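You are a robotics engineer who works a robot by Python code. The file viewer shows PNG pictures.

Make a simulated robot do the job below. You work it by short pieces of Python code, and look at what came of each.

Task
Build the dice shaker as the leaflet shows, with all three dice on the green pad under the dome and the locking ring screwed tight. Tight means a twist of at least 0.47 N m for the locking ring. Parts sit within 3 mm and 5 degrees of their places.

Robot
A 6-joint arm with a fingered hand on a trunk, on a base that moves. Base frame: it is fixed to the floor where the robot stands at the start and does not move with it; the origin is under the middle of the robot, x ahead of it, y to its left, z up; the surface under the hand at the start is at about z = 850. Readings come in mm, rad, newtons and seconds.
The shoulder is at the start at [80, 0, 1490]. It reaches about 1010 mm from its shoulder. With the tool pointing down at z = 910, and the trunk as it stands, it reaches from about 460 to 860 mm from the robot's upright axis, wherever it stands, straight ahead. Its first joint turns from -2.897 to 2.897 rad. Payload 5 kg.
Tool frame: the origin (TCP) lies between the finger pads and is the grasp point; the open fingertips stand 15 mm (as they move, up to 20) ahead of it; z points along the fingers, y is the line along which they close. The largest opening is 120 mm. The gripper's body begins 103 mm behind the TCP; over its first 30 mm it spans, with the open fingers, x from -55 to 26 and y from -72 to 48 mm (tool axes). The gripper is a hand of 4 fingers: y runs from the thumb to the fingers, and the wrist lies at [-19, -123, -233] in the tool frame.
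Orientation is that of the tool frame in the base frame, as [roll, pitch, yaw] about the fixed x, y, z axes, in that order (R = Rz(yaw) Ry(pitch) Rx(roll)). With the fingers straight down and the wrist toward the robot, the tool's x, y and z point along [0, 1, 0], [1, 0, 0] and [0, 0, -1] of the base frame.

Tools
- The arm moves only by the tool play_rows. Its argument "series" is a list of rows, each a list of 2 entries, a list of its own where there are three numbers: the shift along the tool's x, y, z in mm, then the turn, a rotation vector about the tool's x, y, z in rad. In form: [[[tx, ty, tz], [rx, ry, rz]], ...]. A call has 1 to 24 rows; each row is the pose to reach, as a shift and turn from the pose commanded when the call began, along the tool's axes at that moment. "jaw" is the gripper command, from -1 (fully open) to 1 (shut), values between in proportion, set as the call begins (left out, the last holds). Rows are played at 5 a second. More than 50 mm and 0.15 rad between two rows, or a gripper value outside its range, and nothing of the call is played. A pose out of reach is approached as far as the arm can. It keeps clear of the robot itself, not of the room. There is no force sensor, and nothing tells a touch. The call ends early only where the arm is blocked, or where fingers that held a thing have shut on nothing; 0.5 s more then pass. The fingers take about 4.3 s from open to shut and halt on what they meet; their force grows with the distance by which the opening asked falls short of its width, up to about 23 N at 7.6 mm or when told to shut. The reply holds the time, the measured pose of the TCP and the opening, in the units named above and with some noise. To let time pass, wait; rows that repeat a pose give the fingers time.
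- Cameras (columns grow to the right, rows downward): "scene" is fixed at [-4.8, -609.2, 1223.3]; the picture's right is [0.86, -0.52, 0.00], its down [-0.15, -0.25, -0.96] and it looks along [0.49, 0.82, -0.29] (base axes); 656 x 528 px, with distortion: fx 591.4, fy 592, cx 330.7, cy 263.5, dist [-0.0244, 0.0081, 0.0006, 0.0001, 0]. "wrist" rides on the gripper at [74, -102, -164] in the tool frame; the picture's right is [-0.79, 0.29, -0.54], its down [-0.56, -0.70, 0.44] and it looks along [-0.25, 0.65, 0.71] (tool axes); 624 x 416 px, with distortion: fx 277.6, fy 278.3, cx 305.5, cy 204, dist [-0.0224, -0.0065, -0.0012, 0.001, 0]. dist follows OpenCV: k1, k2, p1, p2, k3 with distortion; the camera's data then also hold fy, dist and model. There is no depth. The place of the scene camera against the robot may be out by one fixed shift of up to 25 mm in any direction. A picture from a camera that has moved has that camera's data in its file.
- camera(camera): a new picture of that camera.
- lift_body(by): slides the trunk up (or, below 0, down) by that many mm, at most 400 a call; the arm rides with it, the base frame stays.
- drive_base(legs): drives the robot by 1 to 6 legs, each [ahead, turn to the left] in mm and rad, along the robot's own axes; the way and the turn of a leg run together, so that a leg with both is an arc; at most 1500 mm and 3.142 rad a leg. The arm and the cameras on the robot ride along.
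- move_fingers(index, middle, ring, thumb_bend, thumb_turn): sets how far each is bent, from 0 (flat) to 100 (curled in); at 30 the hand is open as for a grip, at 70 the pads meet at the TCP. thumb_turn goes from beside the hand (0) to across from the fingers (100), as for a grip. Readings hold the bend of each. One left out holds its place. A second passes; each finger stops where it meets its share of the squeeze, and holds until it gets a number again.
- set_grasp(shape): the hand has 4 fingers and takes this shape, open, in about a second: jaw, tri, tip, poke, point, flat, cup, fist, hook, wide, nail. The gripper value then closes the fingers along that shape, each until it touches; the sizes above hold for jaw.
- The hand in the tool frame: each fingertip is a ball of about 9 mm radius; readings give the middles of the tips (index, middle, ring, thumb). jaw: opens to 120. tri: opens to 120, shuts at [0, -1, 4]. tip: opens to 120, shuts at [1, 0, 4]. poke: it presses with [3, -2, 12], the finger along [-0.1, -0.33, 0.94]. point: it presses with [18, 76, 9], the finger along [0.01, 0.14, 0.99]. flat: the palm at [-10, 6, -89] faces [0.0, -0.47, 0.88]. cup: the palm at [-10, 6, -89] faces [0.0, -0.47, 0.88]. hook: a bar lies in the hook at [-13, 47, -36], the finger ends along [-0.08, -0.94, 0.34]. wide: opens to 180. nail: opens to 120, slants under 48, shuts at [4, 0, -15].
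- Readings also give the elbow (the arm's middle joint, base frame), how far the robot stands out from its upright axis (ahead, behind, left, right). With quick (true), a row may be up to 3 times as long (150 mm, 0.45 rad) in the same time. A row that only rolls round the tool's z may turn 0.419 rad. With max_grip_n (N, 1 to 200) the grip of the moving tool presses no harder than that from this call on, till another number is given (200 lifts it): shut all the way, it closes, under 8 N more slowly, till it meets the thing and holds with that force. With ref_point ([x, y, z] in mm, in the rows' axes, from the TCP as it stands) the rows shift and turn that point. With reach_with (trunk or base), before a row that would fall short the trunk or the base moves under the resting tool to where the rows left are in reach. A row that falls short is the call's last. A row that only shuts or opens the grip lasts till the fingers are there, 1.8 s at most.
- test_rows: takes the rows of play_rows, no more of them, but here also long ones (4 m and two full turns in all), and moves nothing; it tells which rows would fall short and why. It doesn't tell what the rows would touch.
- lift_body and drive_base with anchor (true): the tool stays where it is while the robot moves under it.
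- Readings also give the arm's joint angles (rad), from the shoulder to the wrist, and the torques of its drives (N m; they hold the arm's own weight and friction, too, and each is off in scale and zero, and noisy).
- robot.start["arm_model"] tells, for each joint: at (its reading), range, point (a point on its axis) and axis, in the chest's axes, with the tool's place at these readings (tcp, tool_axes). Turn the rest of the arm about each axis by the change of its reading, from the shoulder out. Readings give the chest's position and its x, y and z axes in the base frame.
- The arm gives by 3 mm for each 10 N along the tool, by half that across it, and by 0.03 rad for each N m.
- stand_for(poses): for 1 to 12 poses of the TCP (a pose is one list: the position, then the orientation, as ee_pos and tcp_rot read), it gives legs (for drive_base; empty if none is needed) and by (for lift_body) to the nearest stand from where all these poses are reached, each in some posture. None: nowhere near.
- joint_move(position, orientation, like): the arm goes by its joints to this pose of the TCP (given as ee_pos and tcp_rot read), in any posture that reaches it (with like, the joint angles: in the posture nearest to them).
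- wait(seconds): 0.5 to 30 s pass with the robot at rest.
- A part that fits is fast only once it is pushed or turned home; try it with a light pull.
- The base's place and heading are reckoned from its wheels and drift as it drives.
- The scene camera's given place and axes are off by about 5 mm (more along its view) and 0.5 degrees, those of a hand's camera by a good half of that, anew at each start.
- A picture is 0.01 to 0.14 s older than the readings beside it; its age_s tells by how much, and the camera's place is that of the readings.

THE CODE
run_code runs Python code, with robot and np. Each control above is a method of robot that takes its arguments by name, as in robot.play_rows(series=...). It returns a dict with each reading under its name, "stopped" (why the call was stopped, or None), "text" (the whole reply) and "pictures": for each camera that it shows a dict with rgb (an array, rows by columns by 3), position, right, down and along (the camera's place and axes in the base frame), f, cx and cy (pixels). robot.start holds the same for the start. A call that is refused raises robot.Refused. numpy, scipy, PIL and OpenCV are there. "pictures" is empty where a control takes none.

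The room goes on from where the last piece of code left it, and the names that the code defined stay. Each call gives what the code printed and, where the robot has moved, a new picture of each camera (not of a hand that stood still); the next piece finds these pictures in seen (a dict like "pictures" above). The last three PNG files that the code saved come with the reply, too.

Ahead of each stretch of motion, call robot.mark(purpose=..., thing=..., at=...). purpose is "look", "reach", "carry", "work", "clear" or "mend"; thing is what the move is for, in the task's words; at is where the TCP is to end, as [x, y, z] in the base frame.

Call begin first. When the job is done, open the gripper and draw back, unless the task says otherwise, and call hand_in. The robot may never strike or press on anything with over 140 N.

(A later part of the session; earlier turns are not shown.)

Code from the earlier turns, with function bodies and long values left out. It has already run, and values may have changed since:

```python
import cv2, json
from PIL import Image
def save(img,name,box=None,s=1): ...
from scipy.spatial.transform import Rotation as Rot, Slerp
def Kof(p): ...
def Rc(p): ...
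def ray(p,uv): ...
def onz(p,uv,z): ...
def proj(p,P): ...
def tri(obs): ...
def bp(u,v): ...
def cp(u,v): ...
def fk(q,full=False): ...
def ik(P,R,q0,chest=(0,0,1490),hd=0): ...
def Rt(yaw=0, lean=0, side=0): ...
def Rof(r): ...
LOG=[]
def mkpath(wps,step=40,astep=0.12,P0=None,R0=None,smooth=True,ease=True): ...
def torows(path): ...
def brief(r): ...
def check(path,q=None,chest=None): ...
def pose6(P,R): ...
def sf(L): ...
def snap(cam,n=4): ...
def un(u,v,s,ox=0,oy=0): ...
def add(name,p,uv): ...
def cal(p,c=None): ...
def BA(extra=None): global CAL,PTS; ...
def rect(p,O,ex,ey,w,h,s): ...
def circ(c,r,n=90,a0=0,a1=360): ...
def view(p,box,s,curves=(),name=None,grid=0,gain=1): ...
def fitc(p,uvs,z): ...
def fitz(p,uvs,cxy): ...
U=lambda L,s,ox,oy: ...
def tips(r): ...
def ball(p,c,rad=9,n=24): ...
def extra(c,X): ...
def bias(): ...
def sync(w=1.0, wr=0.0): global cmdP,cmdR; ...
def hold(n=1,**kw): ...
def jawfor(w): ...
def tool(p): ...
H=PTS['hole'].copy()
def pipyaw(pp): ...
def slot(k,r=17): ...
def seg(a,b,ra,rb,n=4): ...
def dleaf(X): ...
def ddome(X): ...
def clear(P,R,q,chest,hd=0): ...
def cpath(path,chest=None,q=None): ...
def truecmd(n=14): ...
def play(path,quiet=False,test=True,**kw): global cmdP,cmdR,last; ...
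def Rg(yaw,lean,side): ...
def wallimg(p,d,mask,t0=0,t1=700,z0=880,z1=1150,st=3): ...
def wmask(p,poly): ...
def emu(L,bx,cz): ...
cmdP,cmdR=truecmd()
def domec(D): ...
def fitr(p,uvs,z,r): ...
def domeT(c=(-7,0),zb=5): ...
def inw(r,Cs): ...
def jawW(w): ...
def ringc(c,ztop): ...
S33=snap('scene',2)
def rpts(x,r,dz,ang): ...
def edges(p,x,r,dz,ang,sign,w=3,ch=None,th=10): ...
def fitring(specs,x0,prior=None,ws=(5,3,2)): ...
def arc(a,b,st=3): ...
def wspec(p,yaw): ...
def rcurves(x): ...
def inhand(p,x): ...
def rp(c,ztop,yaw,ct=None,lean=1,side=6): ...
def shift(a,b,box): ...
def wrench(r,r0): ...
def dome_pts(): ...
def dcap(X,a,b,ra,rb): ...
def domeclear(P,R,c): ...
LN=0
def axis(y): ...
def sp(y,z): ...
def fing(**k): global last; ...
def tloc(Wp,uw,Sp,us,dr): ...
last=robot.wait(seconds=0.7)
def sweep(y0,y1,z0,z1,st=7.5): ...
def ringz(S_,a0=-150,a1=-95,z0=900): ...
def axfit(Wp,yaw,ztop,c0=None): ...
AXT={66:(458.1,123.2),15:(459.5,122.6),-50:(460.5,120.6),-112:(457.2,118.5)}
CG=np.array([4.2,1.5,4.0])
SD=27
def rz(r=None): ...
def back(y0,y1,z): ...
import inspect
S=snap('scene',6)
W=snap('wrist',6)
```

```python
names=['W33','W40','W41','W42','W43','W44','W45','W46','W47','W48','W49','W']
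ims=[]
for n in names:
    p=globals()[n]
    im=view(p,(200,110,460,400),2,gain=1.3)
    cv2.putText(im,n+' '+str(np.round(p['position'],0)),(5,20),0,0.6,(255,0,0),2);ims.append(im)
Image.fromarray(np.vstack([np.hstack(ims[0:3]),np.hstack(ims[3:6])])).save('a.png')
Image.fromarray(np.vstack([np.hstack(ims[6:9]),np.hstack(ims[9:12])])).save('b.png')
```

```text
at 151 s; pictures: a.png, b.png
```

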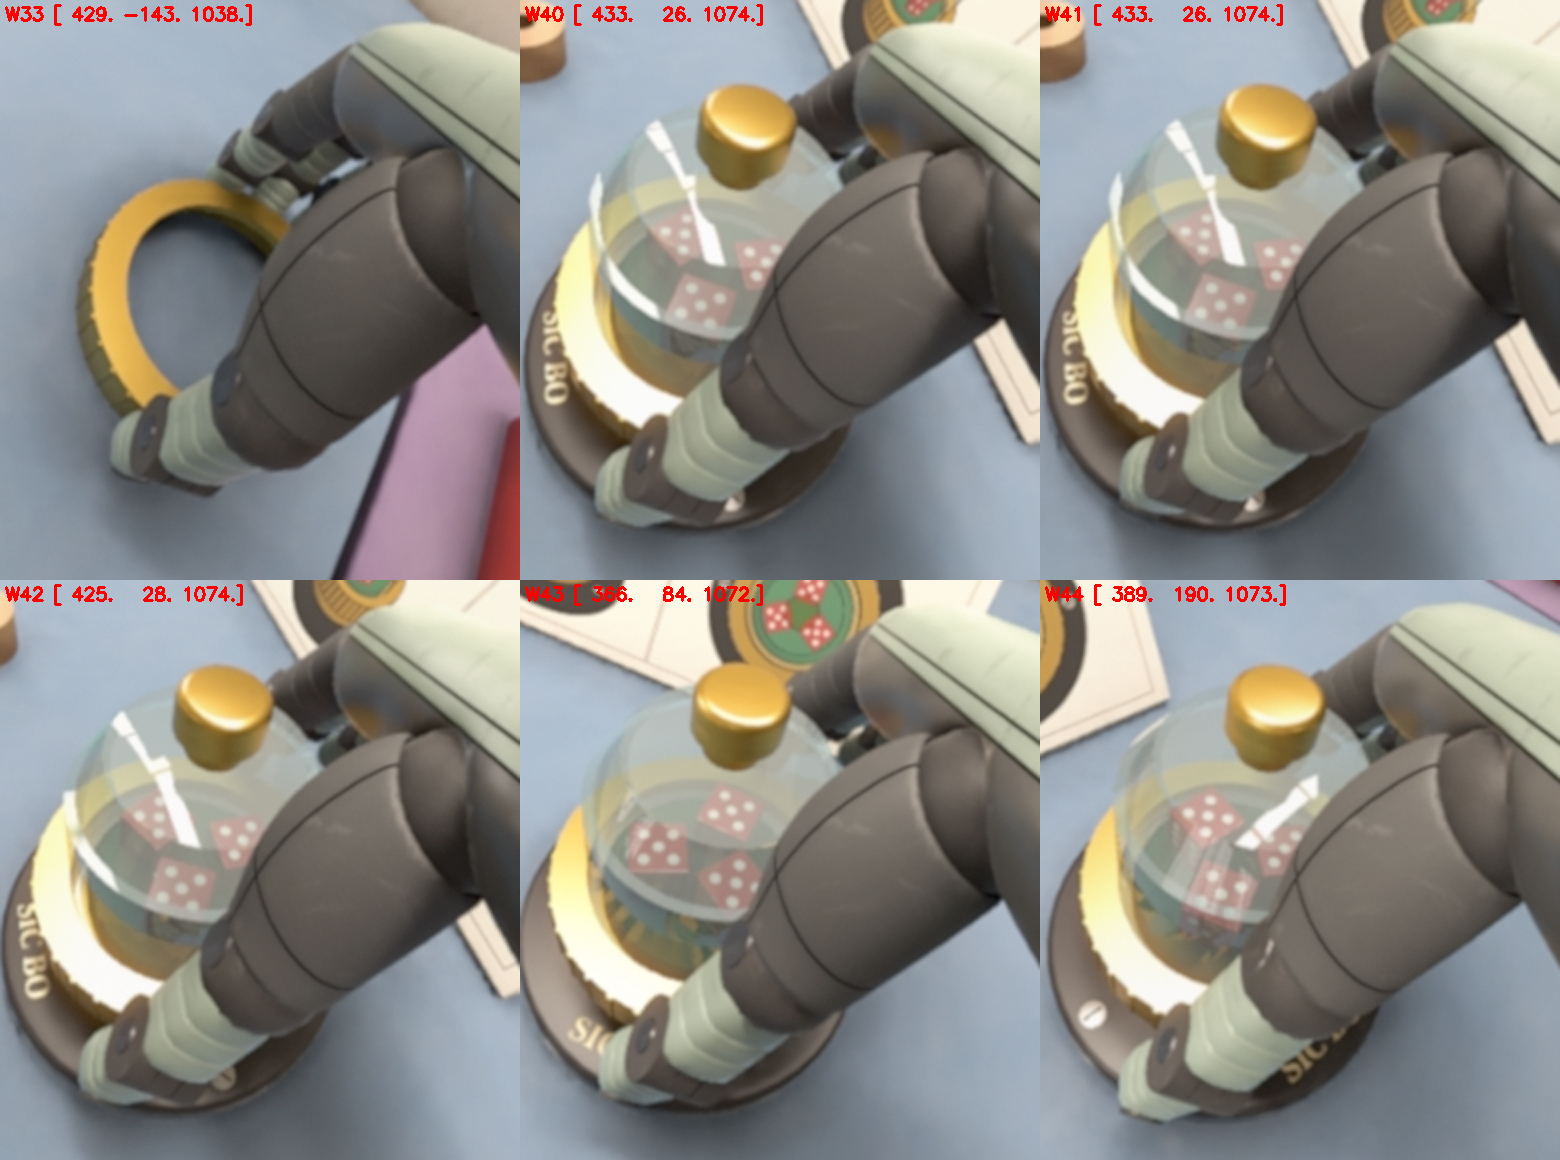

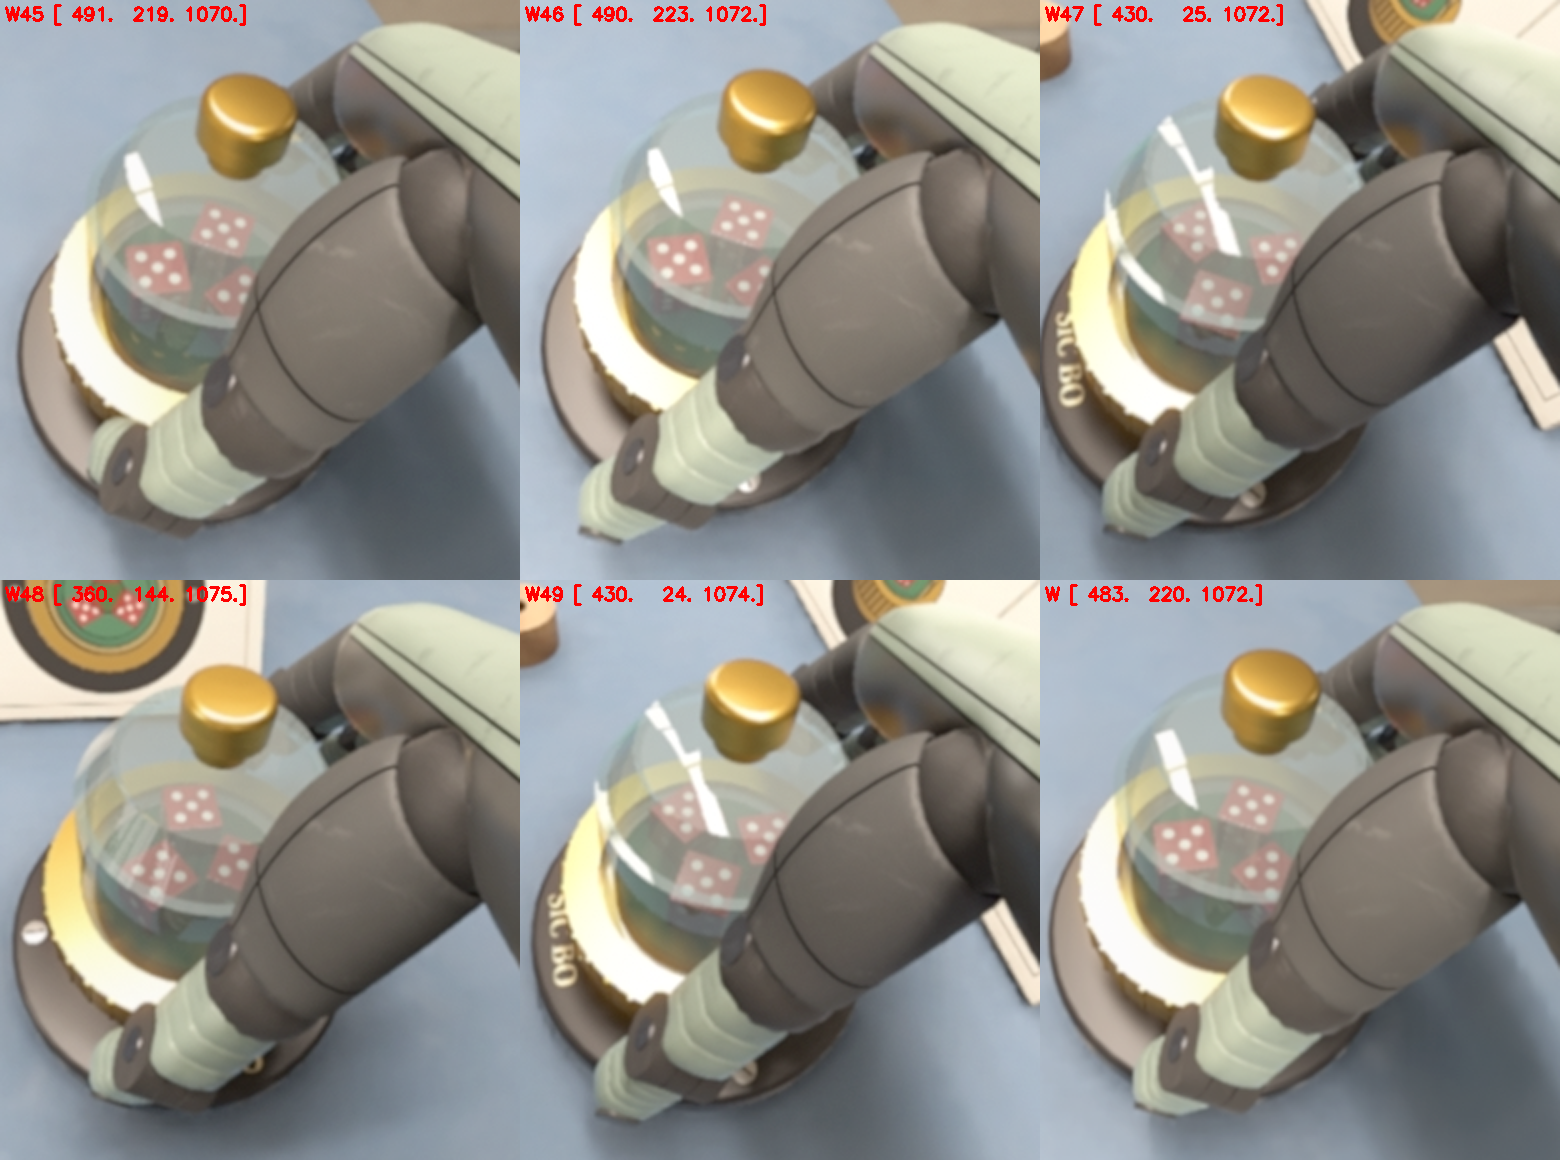

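```python
import linecache
fn=back.__code__.co_filename;print(fn,domeclear.__code__.co_filename,sweep.__code__.co_filename)
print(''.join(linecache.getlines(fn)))
```

```text
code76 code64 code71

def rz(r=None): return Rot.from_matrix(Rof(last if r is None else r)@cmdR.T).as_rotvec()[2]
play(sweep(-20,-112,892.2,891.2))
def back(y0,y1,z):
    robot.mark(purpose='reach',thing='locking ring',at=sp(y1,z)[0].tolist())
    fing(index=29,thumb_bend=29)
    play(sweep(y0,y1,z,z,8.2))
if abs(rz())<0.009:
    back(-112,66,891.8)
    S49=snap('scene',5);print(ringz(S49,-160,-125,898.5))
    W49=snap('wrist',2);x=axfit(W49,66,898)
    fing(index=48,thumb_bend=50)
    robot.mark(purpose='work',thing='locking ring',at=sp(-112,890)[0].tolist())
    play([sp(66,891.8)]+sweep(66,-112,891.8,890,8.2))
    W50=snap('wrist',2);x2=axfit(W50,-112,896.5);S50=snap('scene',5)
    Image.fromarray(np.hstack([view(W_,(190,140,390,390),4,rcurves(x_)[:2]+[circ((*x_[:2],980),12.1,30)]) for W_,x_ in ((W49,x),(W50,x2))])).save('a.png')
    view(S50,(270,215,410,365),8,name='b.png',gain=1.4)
at 151 s; pictures: none, as the robot has not moved
```

```python
names=['S33','S41','S43','S44','S45','S47','S49','S']
ims=[]
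for n in names:
    p=globals()[n]
    im=view(p,(285,235,385,365),4,[circ((*H[:2],980),12.1,24),circ((*H[:2],943.7),39.5,40)],gain=1.3)
    cv2.putText(im,n,(5,20),0,0.6,(255,0,0),2);ims.append(im)
Image.fromarray(np.vstack([np.hstack(ims[0:4]),np.hstack(ims[4:8])])).save('a.png')
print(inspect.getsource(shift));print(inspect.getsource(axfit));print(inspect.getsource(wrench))
for n in names[1:]: print(n,shift(S33,globals()[n],(330,256,346,272)))
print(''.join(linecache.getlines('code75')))
```

```text
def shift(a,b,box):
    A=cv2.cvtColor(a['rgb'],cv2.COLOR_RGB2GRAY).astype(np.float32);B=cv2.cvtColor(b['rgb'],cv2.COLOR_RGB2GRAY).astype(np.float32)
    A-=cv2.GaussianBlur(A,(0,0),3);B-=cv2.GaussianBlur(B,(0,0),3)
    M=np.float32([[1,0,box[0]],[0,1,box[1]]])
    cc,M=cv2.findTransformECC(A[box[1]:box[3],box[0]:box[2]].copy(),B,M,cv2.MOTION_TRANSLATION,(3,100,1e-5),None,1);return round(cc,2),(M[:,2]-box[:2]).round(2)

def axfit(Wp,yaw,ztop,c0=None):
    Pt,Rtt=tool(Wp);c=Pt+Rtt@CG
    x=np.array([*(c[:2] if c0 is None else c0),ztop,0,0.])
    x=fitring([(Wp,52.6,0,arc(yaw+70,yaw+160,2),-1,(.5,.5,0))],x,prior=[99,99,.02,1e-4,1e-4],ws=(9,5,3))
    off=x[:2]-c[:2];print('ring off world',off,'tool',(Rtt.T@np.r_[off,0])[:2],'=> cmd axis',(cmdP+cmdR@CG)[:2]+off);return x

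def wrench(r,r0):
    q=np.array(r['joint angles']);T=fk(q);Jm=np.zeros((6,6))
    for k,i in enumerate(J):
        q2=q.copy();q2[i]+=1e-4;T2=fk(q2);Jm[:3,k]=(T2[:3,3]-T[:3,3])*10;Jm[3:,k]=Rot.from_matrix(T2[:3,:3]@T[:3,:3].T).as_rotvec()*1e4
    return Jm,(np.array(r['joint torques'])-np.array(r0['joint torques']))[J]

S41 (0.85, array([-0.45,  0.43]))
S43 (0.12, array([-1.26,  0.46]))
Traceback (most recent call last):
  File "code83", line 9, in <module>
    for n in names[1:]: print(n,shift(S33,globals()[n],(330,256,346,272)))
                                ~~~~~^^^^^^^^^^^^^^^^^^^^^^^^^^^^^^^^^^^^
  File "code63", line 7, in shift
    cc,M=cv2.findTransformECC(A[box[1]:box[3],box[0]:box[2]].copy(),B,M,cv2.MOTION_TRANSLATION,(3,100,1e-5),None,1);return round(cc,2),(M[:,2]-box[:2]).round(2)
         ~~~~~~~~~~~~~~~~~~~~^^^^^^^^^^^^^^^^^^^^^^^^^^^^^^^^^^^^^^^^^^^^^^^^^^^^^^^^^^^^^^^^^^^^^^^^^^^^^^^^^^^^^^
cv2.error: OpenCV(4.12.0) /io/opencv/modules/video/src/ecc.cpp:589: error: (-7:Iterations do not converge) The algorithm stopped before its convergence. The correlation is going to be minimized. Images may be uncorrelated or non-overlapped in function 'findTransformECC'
at 151 s; pictures: a.png
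```

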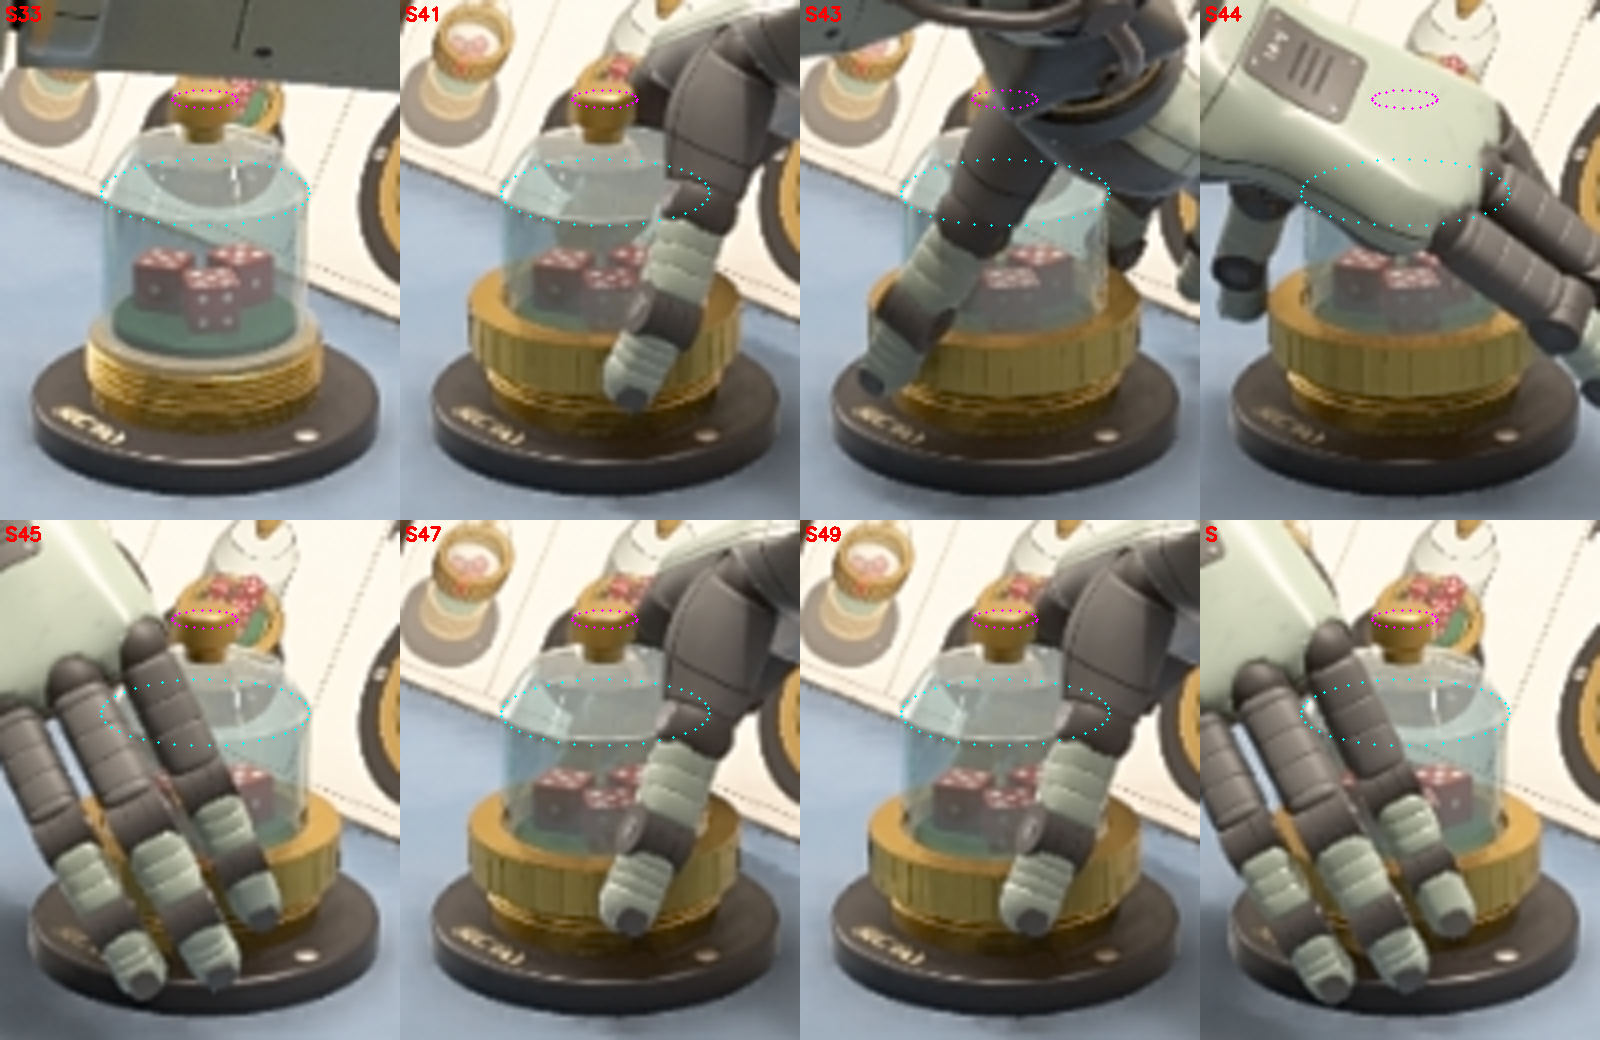

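```python
for sd in (27,34,40):
    print('SD',sd,[domeclear(*rp(H,z,0,CG,0,sd),H) for z in (892,886)])
    cpath([rp(axis(y),888,y,CG,0,sd) for y in (-112,-120,-112,-90,-70,-50,-30,-10,10,30,50,60,66,72)])
```

```text
SD 27 [{'palm': 9, 'index': 3, 'mid': 14, 'thumb': 10}, {'palm': 7, 'index': 0, 'mid': 12, 'thumb': 10}]
[453. 122. 890.] [-0.61  0.31  1.15 -0.71 -1.8   2.68] {'e': 0.0, 'hand': 113, 'cam': 157, 'arm': 222, 'wall': 373, 'dome': 192, 'elbow': [111.0, 91.0, 1164.0]}
[453. 123. 890.] [-0.6   0.38  1.04 -0.66 -1.85  2.81] {'e': 0.0, 'hand': 110, 'cam': 146, 'arm': 201, 'wall': 360, 'dome': 195, 'elbow': [135.0, 105.0, 1177.0]}
[453. 122. 890.] [-0.61  0.31  1.15 -0.71 -1.8   2.68] {'e': 0.0, 'hand': 113, 'cam': 157, 'arm': 222, 'wall': 373, 'dome': 192, 'elbow': [111.0, 91.0, 1164.0]}
[453. 121. 890.] [-0.61  0.12  1.4  -0.78 -1.59  2.35] {'e': 0.0, 'hand': 122, 'cam': 190, 'arm': 274, 'wall': 411, 'dome': 184, 'elbow': [53.0, 50.0, 1141.0]}
[454. 119. 890.] [-0.55 -0.02  1.57 -0.75 -1.32  2.04] {'e': 0.0, 'hand': 119, 'cam': 220, 'arm': 309, 'wall': 424, 'dome': 163, 'elbow': [7.0, 15.0, 1133.0]}
[455. 118. 890.] [-0.42 -0.12  1.67 -0.6  -1.02  1.63] {'e': 0.0, 'hand': 110, 'cam': 246, 'arm': 327, 'wall': 412, 'dome': 143, 'elbow': [-28.0, -5.0, 1132.0]}
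[456. 117. 890.] [-0.23 -0.15  1.71 -0.21 -0.8   1.  ] {'e': 0.0, 'hand': 103, 'cam': 267, 'arm': 329, 'wall': 398, 'dome': 136, 'elbow': [-42.0, -6.0, 1132.0]}
[457. 117. 890.] [-0.05 -0.1   1.66  0.3  -0.83  0.27] {'e': 0.0, 'hand': 96, 'cam': 278, 'arm': 313, 'wall': 388, 'dome': 130, 'elbow': [-24.0, -1.0, 1131.0]}
[459. 117. 890.] [ 0.06  0.01  1.55  0.61 -1.03 -0.26] {'e': 0.0, 'hand': 89, 'cam': 278, 'arm': 287, 'wall': 381, 'dome': 107, 'elbow': [21.0, -4.0, 1134.0]}
[461. 117. 890.] [ 0.11  0.16  1.37  0.75 -1.26 -0.62] {'e': 0.0, 'hand': 76, 'cam': 267, 'arm': 252, 'wall': 359, 'dome': 99, 'elbow': [80.0, -13.0, 1144.0]}
[462. 118. 890.] [ 0.11  0.33  1.12  0.78 -1.45 -0.92] {'e': 0.0, 'hand': 69, 'cam': 248, 'arm': 208, 'wall': 340, 'dome': 112, 'elbow': [146.0, -19.0, 1167.0]}
[462. 119. 890.] [ 0.09  0.42  0.98  0.77 -1.52 -1.07] {'e': 0.0, 'hand': 69, 'cam': 236, 'arm': 184, 'wall': 333, 'dome': 121, 'elbow': [181.0, -19.0, 1185.0]}
[463. 120. 890.] [ 0.08  0.48  0.88  0.76 -1.56 -1.16] {'e': 0.0, 'hand': 66, 'cam': 228, 'arm': 168, 'wall': 331, 'dome': 129, 'elbow': [202.0, -18.0, 1197.0]}
[463. 120. 890.] [ 0.06  0.55  0.77  0.74 -1.58 -1.25] {'e': 0.0, 'hand': 65, 'cam': 220, 'arm': 152, 'wall': 321, 'dome': 139, 'elbow': [224.0, -16.0, 1213.0]}
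SD 34 [{'palm': 13, 'index': 5, 'mid': 17, 'thumb': 13}, {'palm': 9, 'index': 3, 'mid': 17, 'thumb': 13}]
[452. 122. 889.] [-0.65  0.28  1.14 -0.78 -1.76  2.79] {'e': 0.0, 'hand': 113, 'cam': 172, 'arm': 232, 'wall': 392, 'dome': 193, 'elbow': [100.0, 91.0, 1161.0]}
[453. 123. 889.] [-0.64  0.37  1.01 -0.73 -1.82  2.92] {'e': 0.0, 'hand': 109, 'cam': 160, 'arm': 209, 'wall': 377, 'dome': 197, 'elbow': [126.0, 108.0, 1174.0]}
[452. 122. 889.] [-0.65  0.28  1.14 -0.78 -1.76  2.79] {'e': 0.0, 'hand': 113, 'cam': 172, 'arm': 232, 'wall': 392, 'dome': 193, 'elbow': [100.0, 91.0, 1161.0]}
[453. 121. 889.] [-0.64  0.08  1.4  -0.85 -1.52  2.48] {'e': 0.0, 'hand': 122, 'cam': 208, 'arm': 285, 'wall': 428, 'dome': 184, 'elbow': [38.0, 42.0, 1138.0]}
[454. 119. 889.] [-0.56 -0.07  1.57 -0.82 -1.21  2.17] {'e': 0.0, 'hand': 118, 'cam': 237, 'arm': 320, 'wall': 424, 'dome': 161, 'elbow': [-11.0, 5.0, 1132.0]}
[455. 118. 889.] [-0.4  -0.16  1.67 -0.62 -0.87  1.73] {'e': 0.0, 'hand': 109, 'cam': 261, 'arm': 336, 'wall': 413, 'dome': 138, 'elbow': [-46.0, -12.0, 1132.0]}
[456. 117. 889.] [-0.18 -0.18  1.68 -0.08 -0.66  0.94] {'e': 0.0, 'hand': 103, 'cam': 277, 'arm': 333, 'wall': 401, 'dome': 129, 'elbow': [-55.0, -7.0, 1133.0]}
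[457. 116. 889.] [ 0.02 -0.11  1.62  0.51 -0.79  0.14] {'e': 0.0, 'hand': 95, 'cam': 282, 'arm': 313, 'wall': 389, 'dome': 112, 'elbow': [-26.0, -1.0, 1131.0]}
[459. 117. 889.] [ 0.12  0.03  1.47  0.77 -1.06 -0.33] {'e': 0.0, 'hand': 86, 'cam': 275, 'arm': 283, 'wall': 381, 'dome': 84, 'elbow': [30.0, -7.0, 1135.0]}
[461. 117. 889.] [ 0.16  0.2   1.25  0.85 -1.3  -0.65] {'e': 0.0, 'hand': 72, 'cam': 259, 'arm': 245, 'wall': 357, 'dome': 78, 'elbow': [98.0, -20.0, 1149.0]}
[462. 118. 889.] [ 0.13  0.41  0.95  0.85 -1.48 -0.94] {'e': 0.0, 'hand': 64, 'cam': 235, 'arm': 197, 'wall': 335, 'dome': 98, 'elbow': [174.0, -27.0, 1182.0]}
[462. 119. 889.] [ 0.11  0.52  0.75  0.82 -1.54 -1.1 ] {'e': 0.0, 'hand': 58, 'cam': 221, 'arm': 170, 'wall': 327, 'dome': 113, 'elbow': [216.0, -27.0, 1208.0]}
[463. 120. 889.] [ 0.09  0.61  0.59  0.8  -1.55 -1.2 ] {'e': 0.0, 'hand': 55, 'cam': 212, 'arm': 153, 'wall': 318, 'dome': 127, 'elbow': [245.0, -25.0, 1230.0]}
[463. 120. 889.] [ 0.07  0.77  0.27  0.77 -1.48 -1.37] {'e': 0.0, 'hand': 53, 'cam': 203, 'arm': 135, 'wall': 299, 'dome': 147, 'elbow': [291.0, -23.0, 1276.0]}
SD 40 [{'palm': 16, 'index': 7, 'mid': 22, 'thumb': 14}, {'palm': 13, 'index': 6, 'mid': 22, 'thumb': 14}]
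[452. 122. 888.] [-0.68  0.27  1.1  -0.85 -1.73  2.9 ] {'e': 0.0, 'hand': 113, 'cam': 184, 'arm': 237, 'wall': 408, 'dome': 194, 'elbow': [94.0, 92.0, 1159.0]}
[453. 123. 888.] [-0.67  0.35  0.99 -0.8  -1.79  3.  ] {'e': 3.5, 'hand': 109, 'cam': 170, 'arm': 215, 'wall': 392, 'dome': 198, 'elbow': [119.0, 109.0, 1172.0]}
[452. 122. 888.] [-0.68  0.27  1.1  -0.85 -1.73  2.9 ] {'e': 0.0, 'hand': 113, 'cam': 184, 'arm': 237, 'wall': 408, 'dome': 194, 'elbow': [94.0, 92.0, 1159.0]}
[453. 121. 888.] [-0.67  0.06  1.39 -0.92 -1.47  2.6 ] {'e': 0.0, 'hand': 122, 'cam': 221, 'arm': 293, 'wall': 428, 'dome': 184, 'elbow': [28.0, 37.0, 1136.0]}
[453. 119. 888.] [-0.58 -0.1   1.56 -0.89 -1.12  2.31] {'e': 0.0, 'hand': 118, 'cam': 251, 'arm': 327, 'wall': 423, 'dome': 160, 'elbow': [-23.0, -3.0, 1131.0]}
[455. 118. 888.] [-0.38 -0.2   1.65 -0.66 -0.73  1.83] {'e': 0.0, 'hand': 109, 'cam': 272, 'arm': 341, 'wall': 414, 'dome': 134, 'elbow': [-59.0, -17.0, 1134.0]}
[456. 117. 888.] [-0.13 -0.2   1.65  0.08 -0.54  0.84] {'e': 0.0, 'hand': 103, 'cam': 284, 'arm': 334, 'wall': 403, 'dome': 124, 'elbow': [-63.0, -7.0, 1134.0]}
[457. 116. 888.] [ 0.07 -0.11  1.56  0.7  -0.77  0.01] {'e': 0.0, 'hand': 95, 'cam': 284, 'arm': 312, 'wall': 390, 'dome': 94, 'elbow': [-25.0, -1.0, 1131.0]}
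[459. 116. 888.] [ 0.17  0.05  1.39  0.89 -1.08 -0.39] {'e': 0.0, 'hand': 83, 'cam': 272, 'arm': 280, 'wall': 381, 'dome': 63, 'elbow': [39.0, -11.0, 1136.0]}
[461. 117. 888.] [ 0.19  0.25  1.13  0.93 -1.34 -0.68] {'e': 0.0, 'hand': 69, 'cam': 251, 'arm': 240, 'wall': 354, 'dome': 60, 'elbow': [115.0, -27.0, 1155.0]}
[462. 118. 888.] [ 0.15  0.49  0.76  0.9  -1.49 -0.97] {'e': 0.0, 'hand': 56, 'cam': 224, 'arm': 189, 'wall': 331, 'dome': 88, 'elbow': [203.0, -35.0, 1199.0]}
[463. 119. 888.] [ 0.12  0.68  0.4   0.86 -1.49 -1.19] {'e': 0.0, 'hand': 49, 'cam': 209, 'arm': 161, 'wall': 323, 'dome': 112, 'elbow': [264.0, -36.0, 1249.0]}
[463. 119. 888.] [ 0.1   0.78  0.21  0.82 -1.47 -1.3 ] {'e': 8.0, 'hand': 46, 'cam': 199, 'arm': 149, 'wall': 303, 'dome': 131, 'elbow': [293.0, -33.0, 1279.0]}
[463. 120. 888.] [ 0.08  0.8   0.21  0.78 -1.51 -1.34] {'e': 18.1, 'hand': 44, 'cam': 188, 'arm': 138, 'wall': 283, 'dome': 145, 'elbow': [297.0, -26.0, 1284.0]}
at 151 s; pictures: none, as the robot has not moved
```

```python
def sp2(y,z,sd): return rp(axis(y),z,y,CG,LN,sd)
AXT[-112]=(457.6,117.6)
n=22;w=np.ones(n);w[0]=w[-1]=.5;t=np.cumsum(w)/w.sum()
path=[sp2(-112+168*a,890+3*min(1,a*3),27+11*min(1,a*1.6)) for a in t]
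print(max(Rot.from_matrix(path[i][1].T@path[i+1][1]).magnitude() for i in range(n-1)))
print(robot.test_rows(series=torows(path))['text'])
robot.mark(purpose='reach',thing='locking ring',at=path[-1][0].tolist())
fing(index=29,thumb_bend=29,thumb_turn=98)
play(path);SD=38
S51=snap('scene',5);W51=snap('wrist',3)
print(ringz(S51,-160,-125,898.5));x=axfit(W51,56,898.5)
def ball(c,p,r=9,n=20):
    a=np.linspace(0,2*np.pi,n,endpoint=False);return c+r*(np.outer(np.cos(a),p['right'])+np.outer(np.sin(a),p['down']))
view(W51,(190,140,390,390),4,rcurves(x)[:2],name='a.png')
view(S51,(270,215,410,365),8,[ball(c,S51) for c in tips(last)],name='b.png',gain=1.4)
print(last['bend'],last['fingertips'],tips(last))
```

```text
0.14038921440341984
every row is in reach
fingertips at the last pose, as now bent (base frame): [[493.0, 180.0, 896.0], [521.0, 187.0, 884.0], [543.0, 175.0, 878.0], [422.0, 62.0, 893.0]]
t 152.1 stop None pos [452.1, 121.9, 891.2] cmd [452.608 121.973 891.657] drot [-0.002  0.     0.003] w 129.3 bend [28.0, 20.0, 17.0, 20.0, 96.0]
  q [-0.613, 0.304, 0.0, 1.169, -0.709, -1.808, 2.67] tq [-0.26, 22.7, -0.26, 7.06, -1.6, -0.45, 0.01] chest [-99.8, -1.0, 1540.3]
  tips [[8.2, 72.2, 2.6], [-14.6, 89.9, 1.0], [-37.9, 92.1, -8.9], [3.5, -72.1, 2.3]]
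t 157.1 stop None pos [462.2, 118.4, 894.5] cmd [462.321 118.611 893.566] drot [0.    0.001 0.004] w 129.5 bend [28.0, 20.0, 17.0, 20.0, 96.0]
  q [0.129, 0.532, 0.0, 0.721, 0.86, -1.541, -1.042] tq [-0.22, 27.9, -0.28, 7.02, 1.55, -0.36, -0.02] chest [-100.2, -1.2, 1540.3]
  tips [[7.3, 72.0, 1.6], [-14.6, 89.9, 1.0], [-37.9, 92.1, -8.9], [3.5, -72.1, 2.3]]
[(898.66, 18), (878.76, 18)]
fit [458.95 124.25 898.5 ] tilt deg [-0.  0.] n [40] med 0.23
ring off world [0.227 0.682] tool [0.149 0.694] => cmd axis [458.602 123.765]
[28.0, 20.0, 17.0, 20.0, 96.0] [[7.3, 72.0, 1.6], [-14.6, 89.9, 1.0], [-37.9, 92.1, -8.9], [3.5, -72.1, 2.3]] [[496.613 182.003 897.705]
 [521.203 187.089 884.673]
 [542.752 175.328 878.109]
 [418.663  60.778 894.879]]
at 157 s; pictures: scene, wrist, a.png, b.png
```

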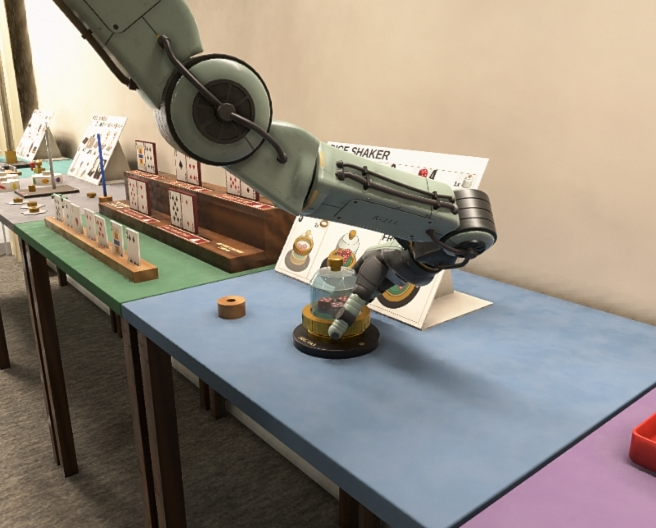

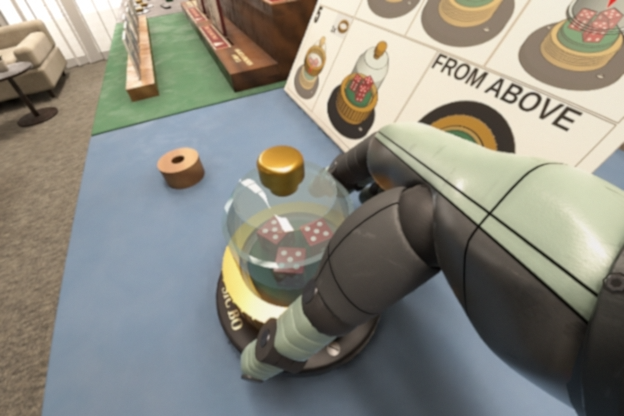

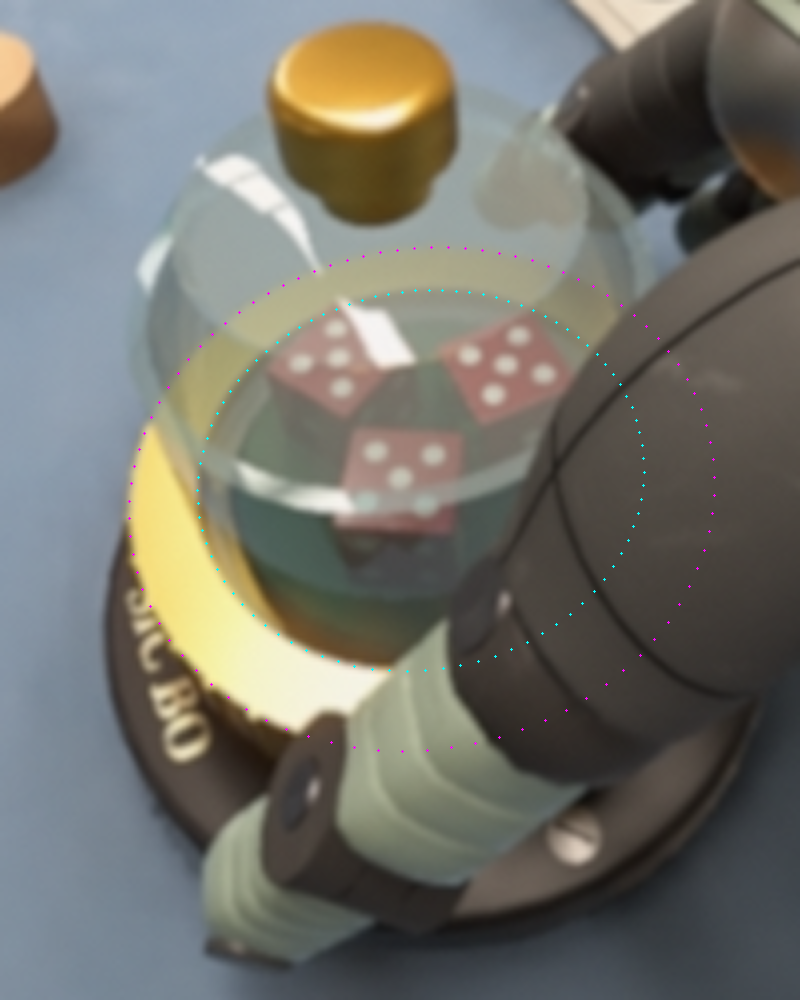

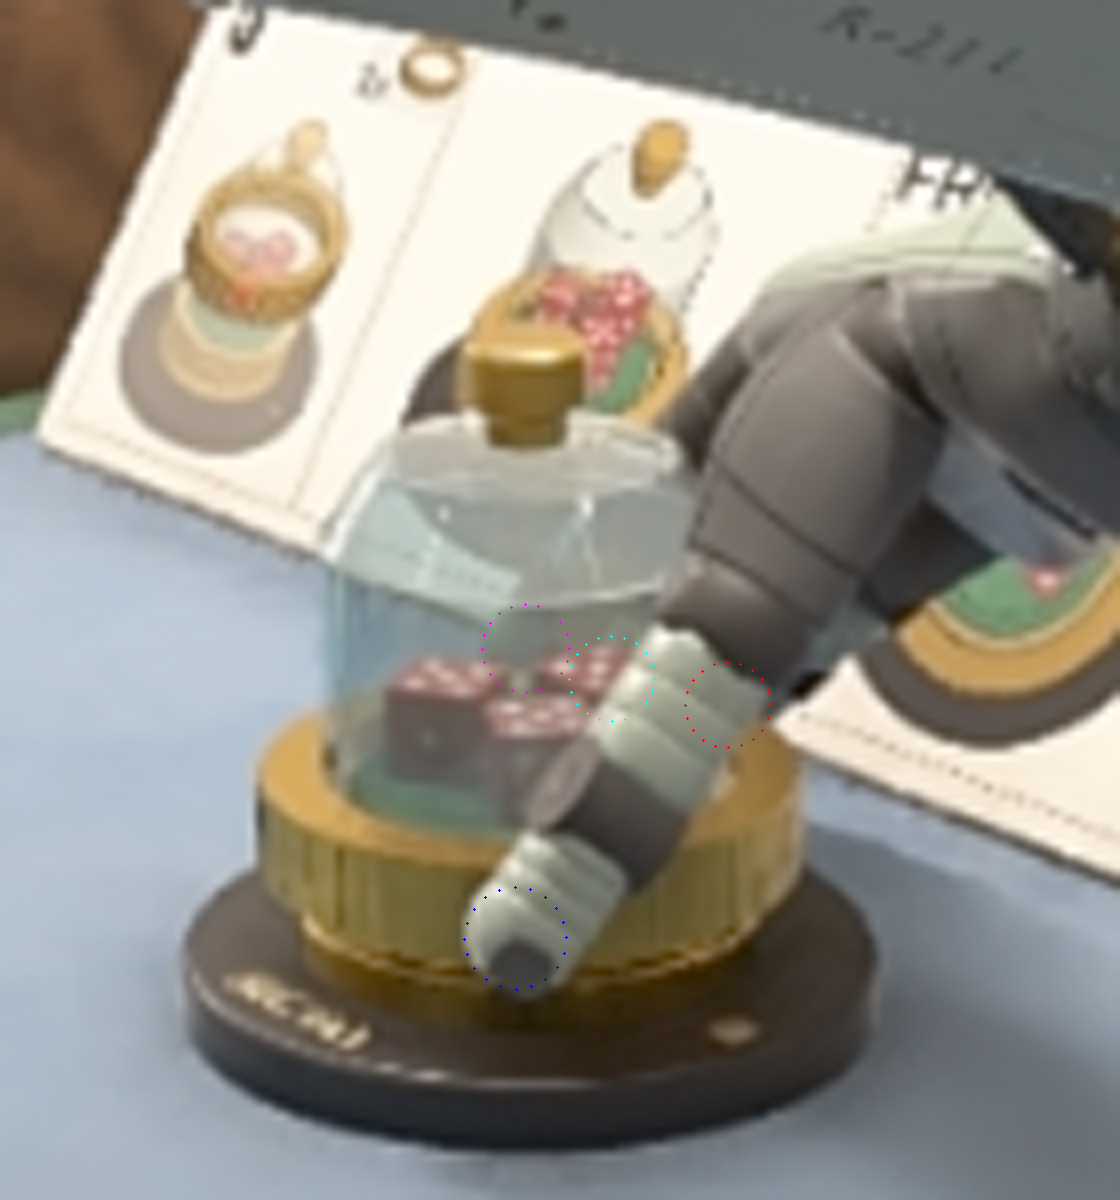

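```python
AXT[56]=(458.6,123.5)
robot.mark(purpose='work',thing='locking ring',at=sp(-108,890.5)[0].tolist())
free56=last
fing(index=48,thumb_bend=48)
W52=snap('wrist',2);view(W52,(190,140,390,390),4,name='a.png')
r=robot.camera(camera='scene');print(r['text'])
```

```text
t 158.4 stop None pos [462.2, 118.5, 894.2] cmd [462.321 118.611 893.566] drot [0.001 0.001 0.   ] w 110.3 bend [33.0, 20.0, 17.0, 32.0, 98.0]
  q [0.129, 0.531, 0.0, 0.724, 0.86, -1.539, -1.038] tq [0.05, 28.57, -0.21, 6.75, 1.51, -0.45, -0.08] chest [-100.0, -1.2, 1540.3]
  tips [[8.2, 62.3, 6.5], [-14.6, 89.9, 1.0], [-37.9, 92.1, -8.9], [1.6, -62.1, 4.0]]
taken
at 158 s; pictures: scene, wrist, a.png
```

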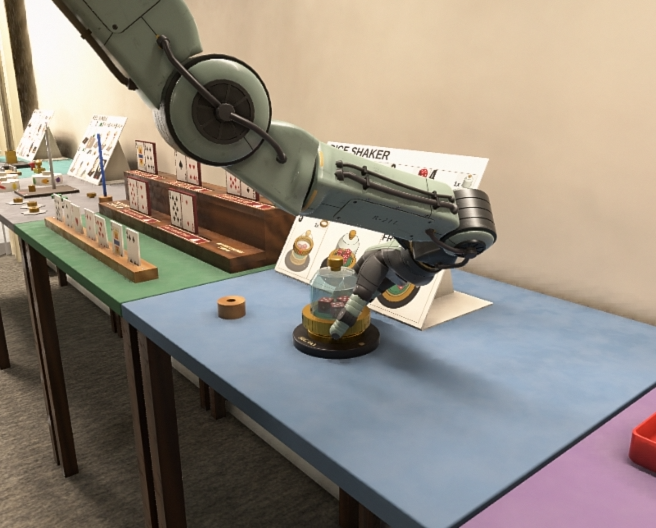

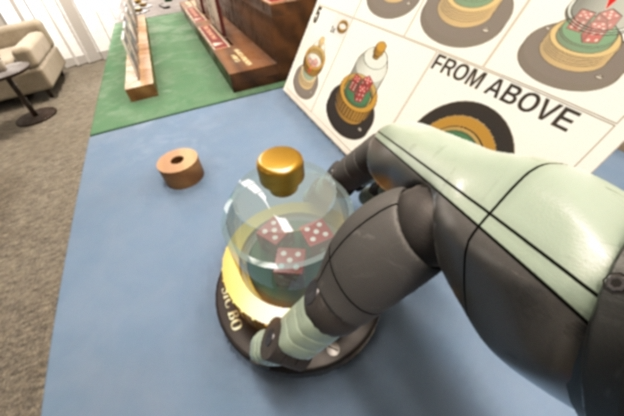

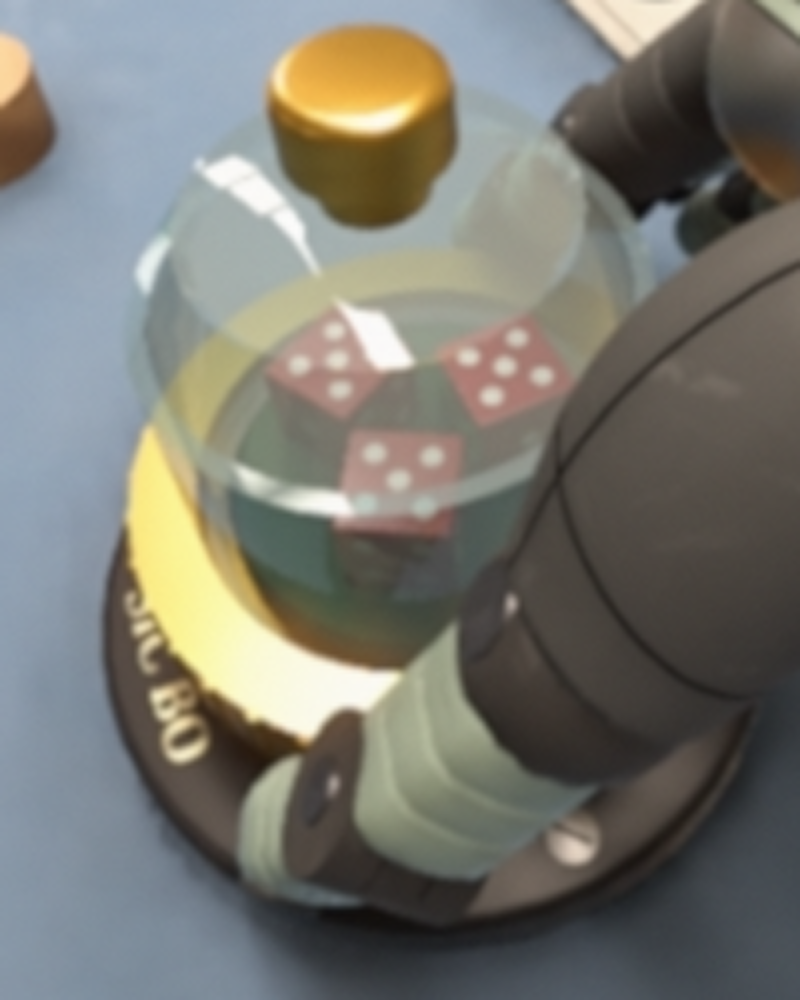

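```python
play([sp(56,893),sp(55,892.8)]+sweep(55,15,892.8,892.2,8.2))
S53=snap('scene',5);W53=snap('wrist',3)
print(ringz(S53,-125,-100,898.5),rz());x=axfit(W53,15,898.3)
view(W53,(190,140,390,390),4,name='a.png')
view(S53,(270,215,410,365),8,[ball(c,S53) for c in tips(last)[[0,3]]],name='b.png',gain=1.4);print(tips(last))
```

```text
t 160.5 stop None pos [460.1, 116.3, 893.2] cmd [459.545 116.636 892.766] drot [-0.002 -0.    -0.004] w 115.7 bend [32.0, 20.0, 17.0, 20.0, 98.0]
  q [0.166, 0.082, 0.0, 1.389, 0.864, -1.152, -0.433] tq [0.52, 18.33, -0.24, 8.07, 1.51, 0.38, -0.07] chest [-100.0, -1.1, 1540.3]
  tips [[7.8, 63.1, 5.8], [-14.6, 89.9, 1.0], [-37.9, 92.1, -8.9], [-0.1, -69.0, 1.9]]
[(898.4, 13), (880.29, 13)] -0.00423135836518772
fit [459.48 123.36 898.3 ] tilt deg [-0.  0.] n [36] med 0.23
ring off world [ 0.297 -1.448] tool [-1.164 -0.081] => cmd axis [459.797 121.152]
[[518.643 141.771 893.381]
 [549.809 128.648 883.406]
 [558.167 105.545 876.915]
 [393.098  99.775 891.671]]
at 160 s; pictures: scene, wrist, a.png, b.png
```

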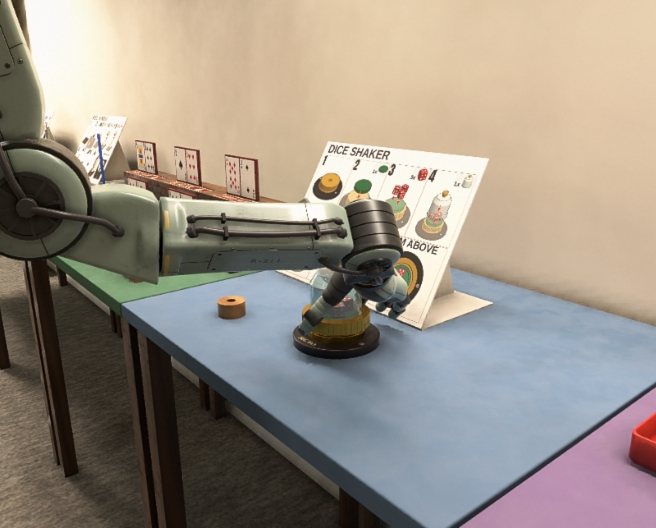

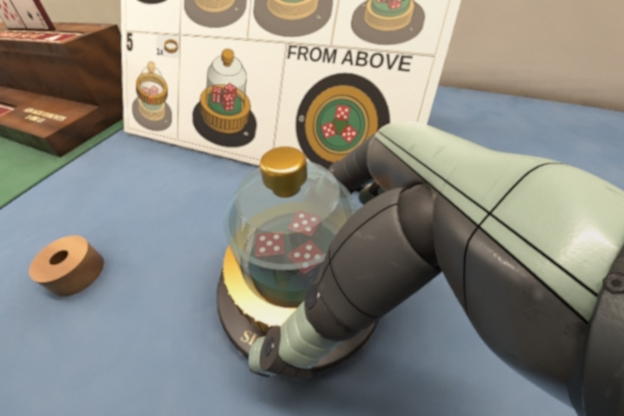

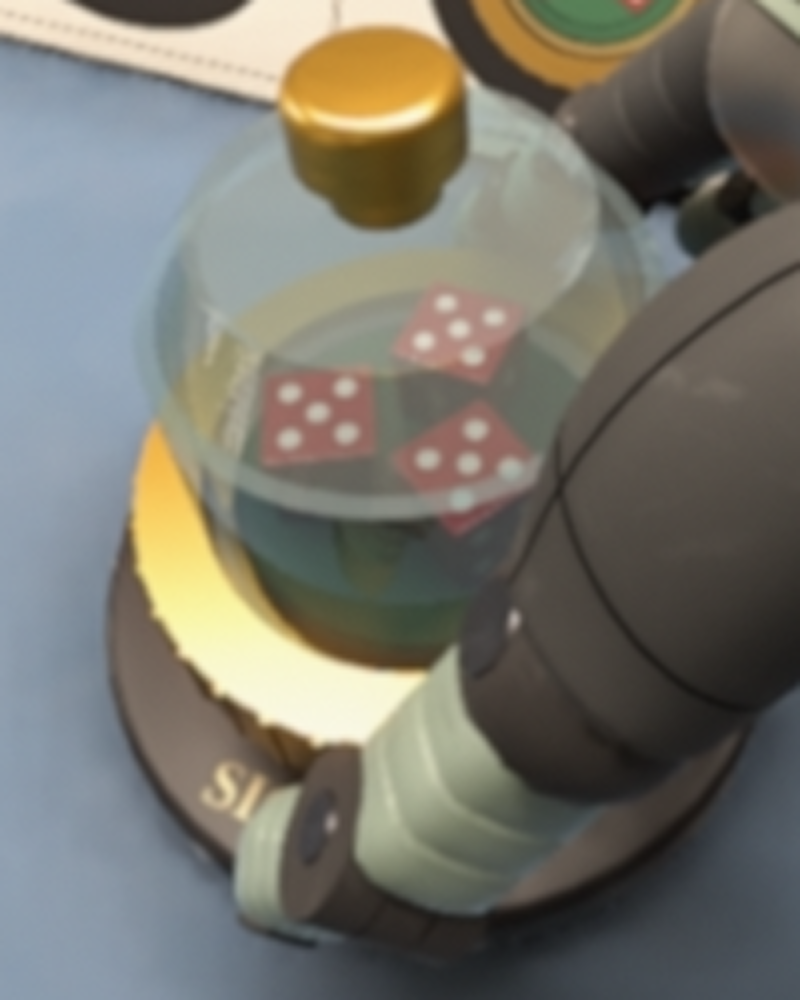

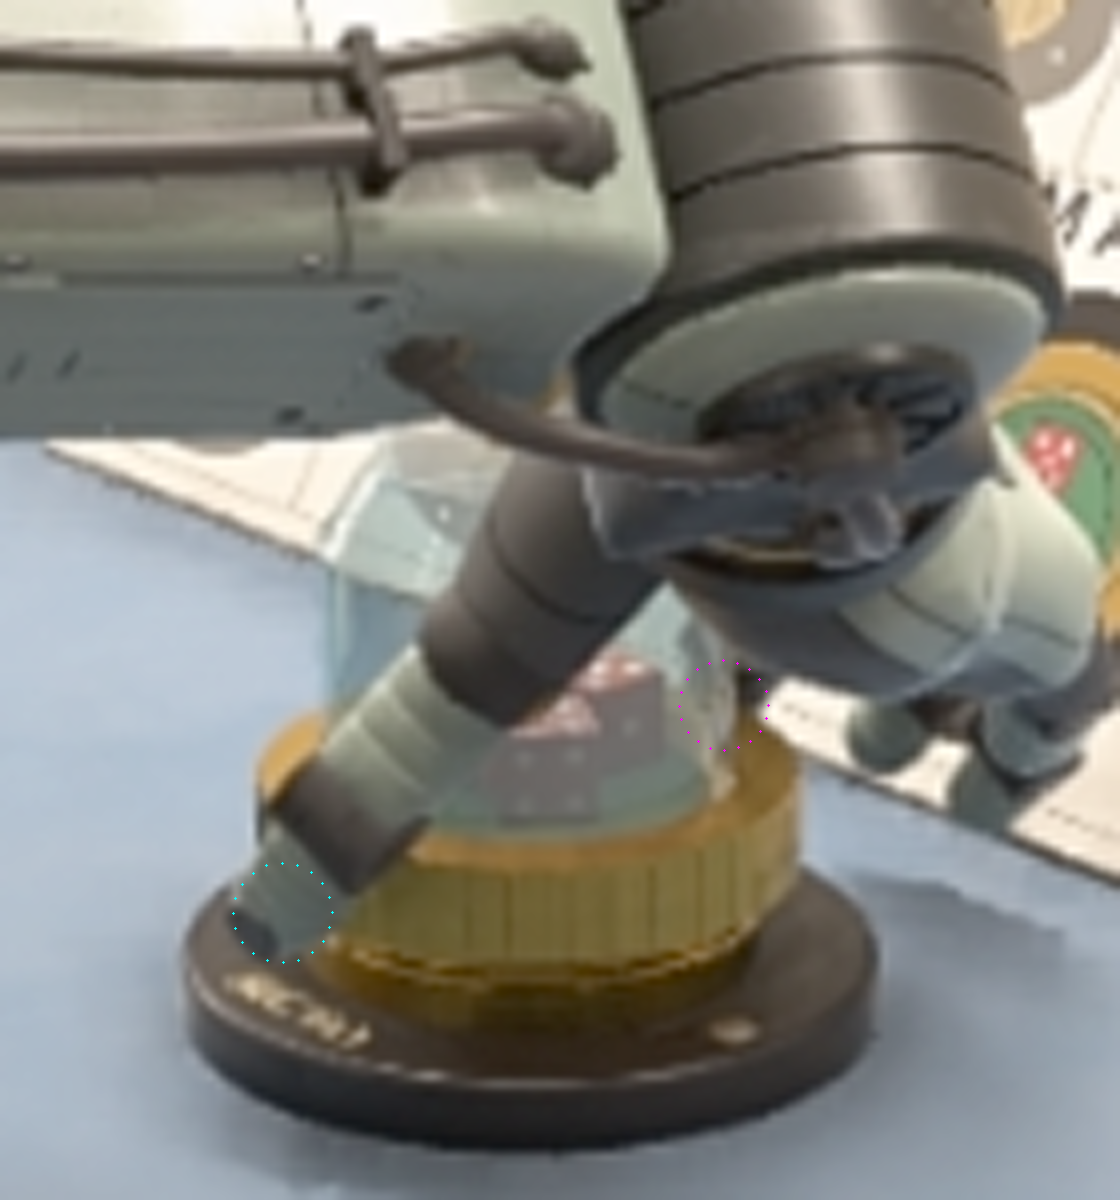

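```python
import re,time,json
def peek():
    t=robot.test_rows(series=[[[0,0,0],[0,0,0]]]);m=re.search(r'base frame\): (\[\[.*\]\])',t['text'])
    T=(np.array(json.loads(m.group(1)))-cmdP)@cmdR;return t.get('t'),T[[0,3]].round(1).tolist()
print(peek())
fing(thumb_bend=55)
ims=[]
for i in range(6):
    print(peek());p=robot.camera(camera='wrist')['pictures']['wrist'];ims.append(view(p,(220,240,370,400),3,gain=1.3))
Image.fromarray(np.vstack([np.hstack(ims[:3]),np.hstack(ims[3:])])).save('a.png')
```

```text
(None, [[8.3, 63.3, 6.2], [0.2, -67.6, 1.2]])
t 161.7 stop None pos [459.9, 116.2, 893.3] cmd [459.545 116.636 892.766] drot [-0.002  0.002 -0.004] w 109.3 bend [32.0, 20.0, 17.0, 32.0, 99.0]
  q [0.166, 0.084, 0.0, 1.389, 0.864, -1.154, -0.435] tq [0.19, 18.12, -0.44, 8.5, 1.48, 0.74, -0.07] chest [-100.1, -1.2, 1540.3]
  tips [[7.8, 63.1, 5.8], [-14.6, 89.9, 1.0], [-37.9, 92.1, -8.9], [-2.0, -60.2, 3.7]]
(None, [[8.3, 63.3, 6.2], [-1.3, -61.3, 3.8]])
(None, [[8.3, 63.3, 6.2], [-1.3, -61.3, 3.8]])
(None, [[8.3, 63.3, 6.2], [-1.3, -61.3, 3.8]])
(None, [[8.3, 63.3, 6.2], [-1.3, -61.3, 3.8]])
(None, [[8.3, 63.3, 6.2], [-1.3, -61.3, 3.8]])
(None, [[8.3, 63.3, 6.2], [-1.3, -61.3, 3.8]])
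at 162 s; pictures: scene, wrist, a.png
```

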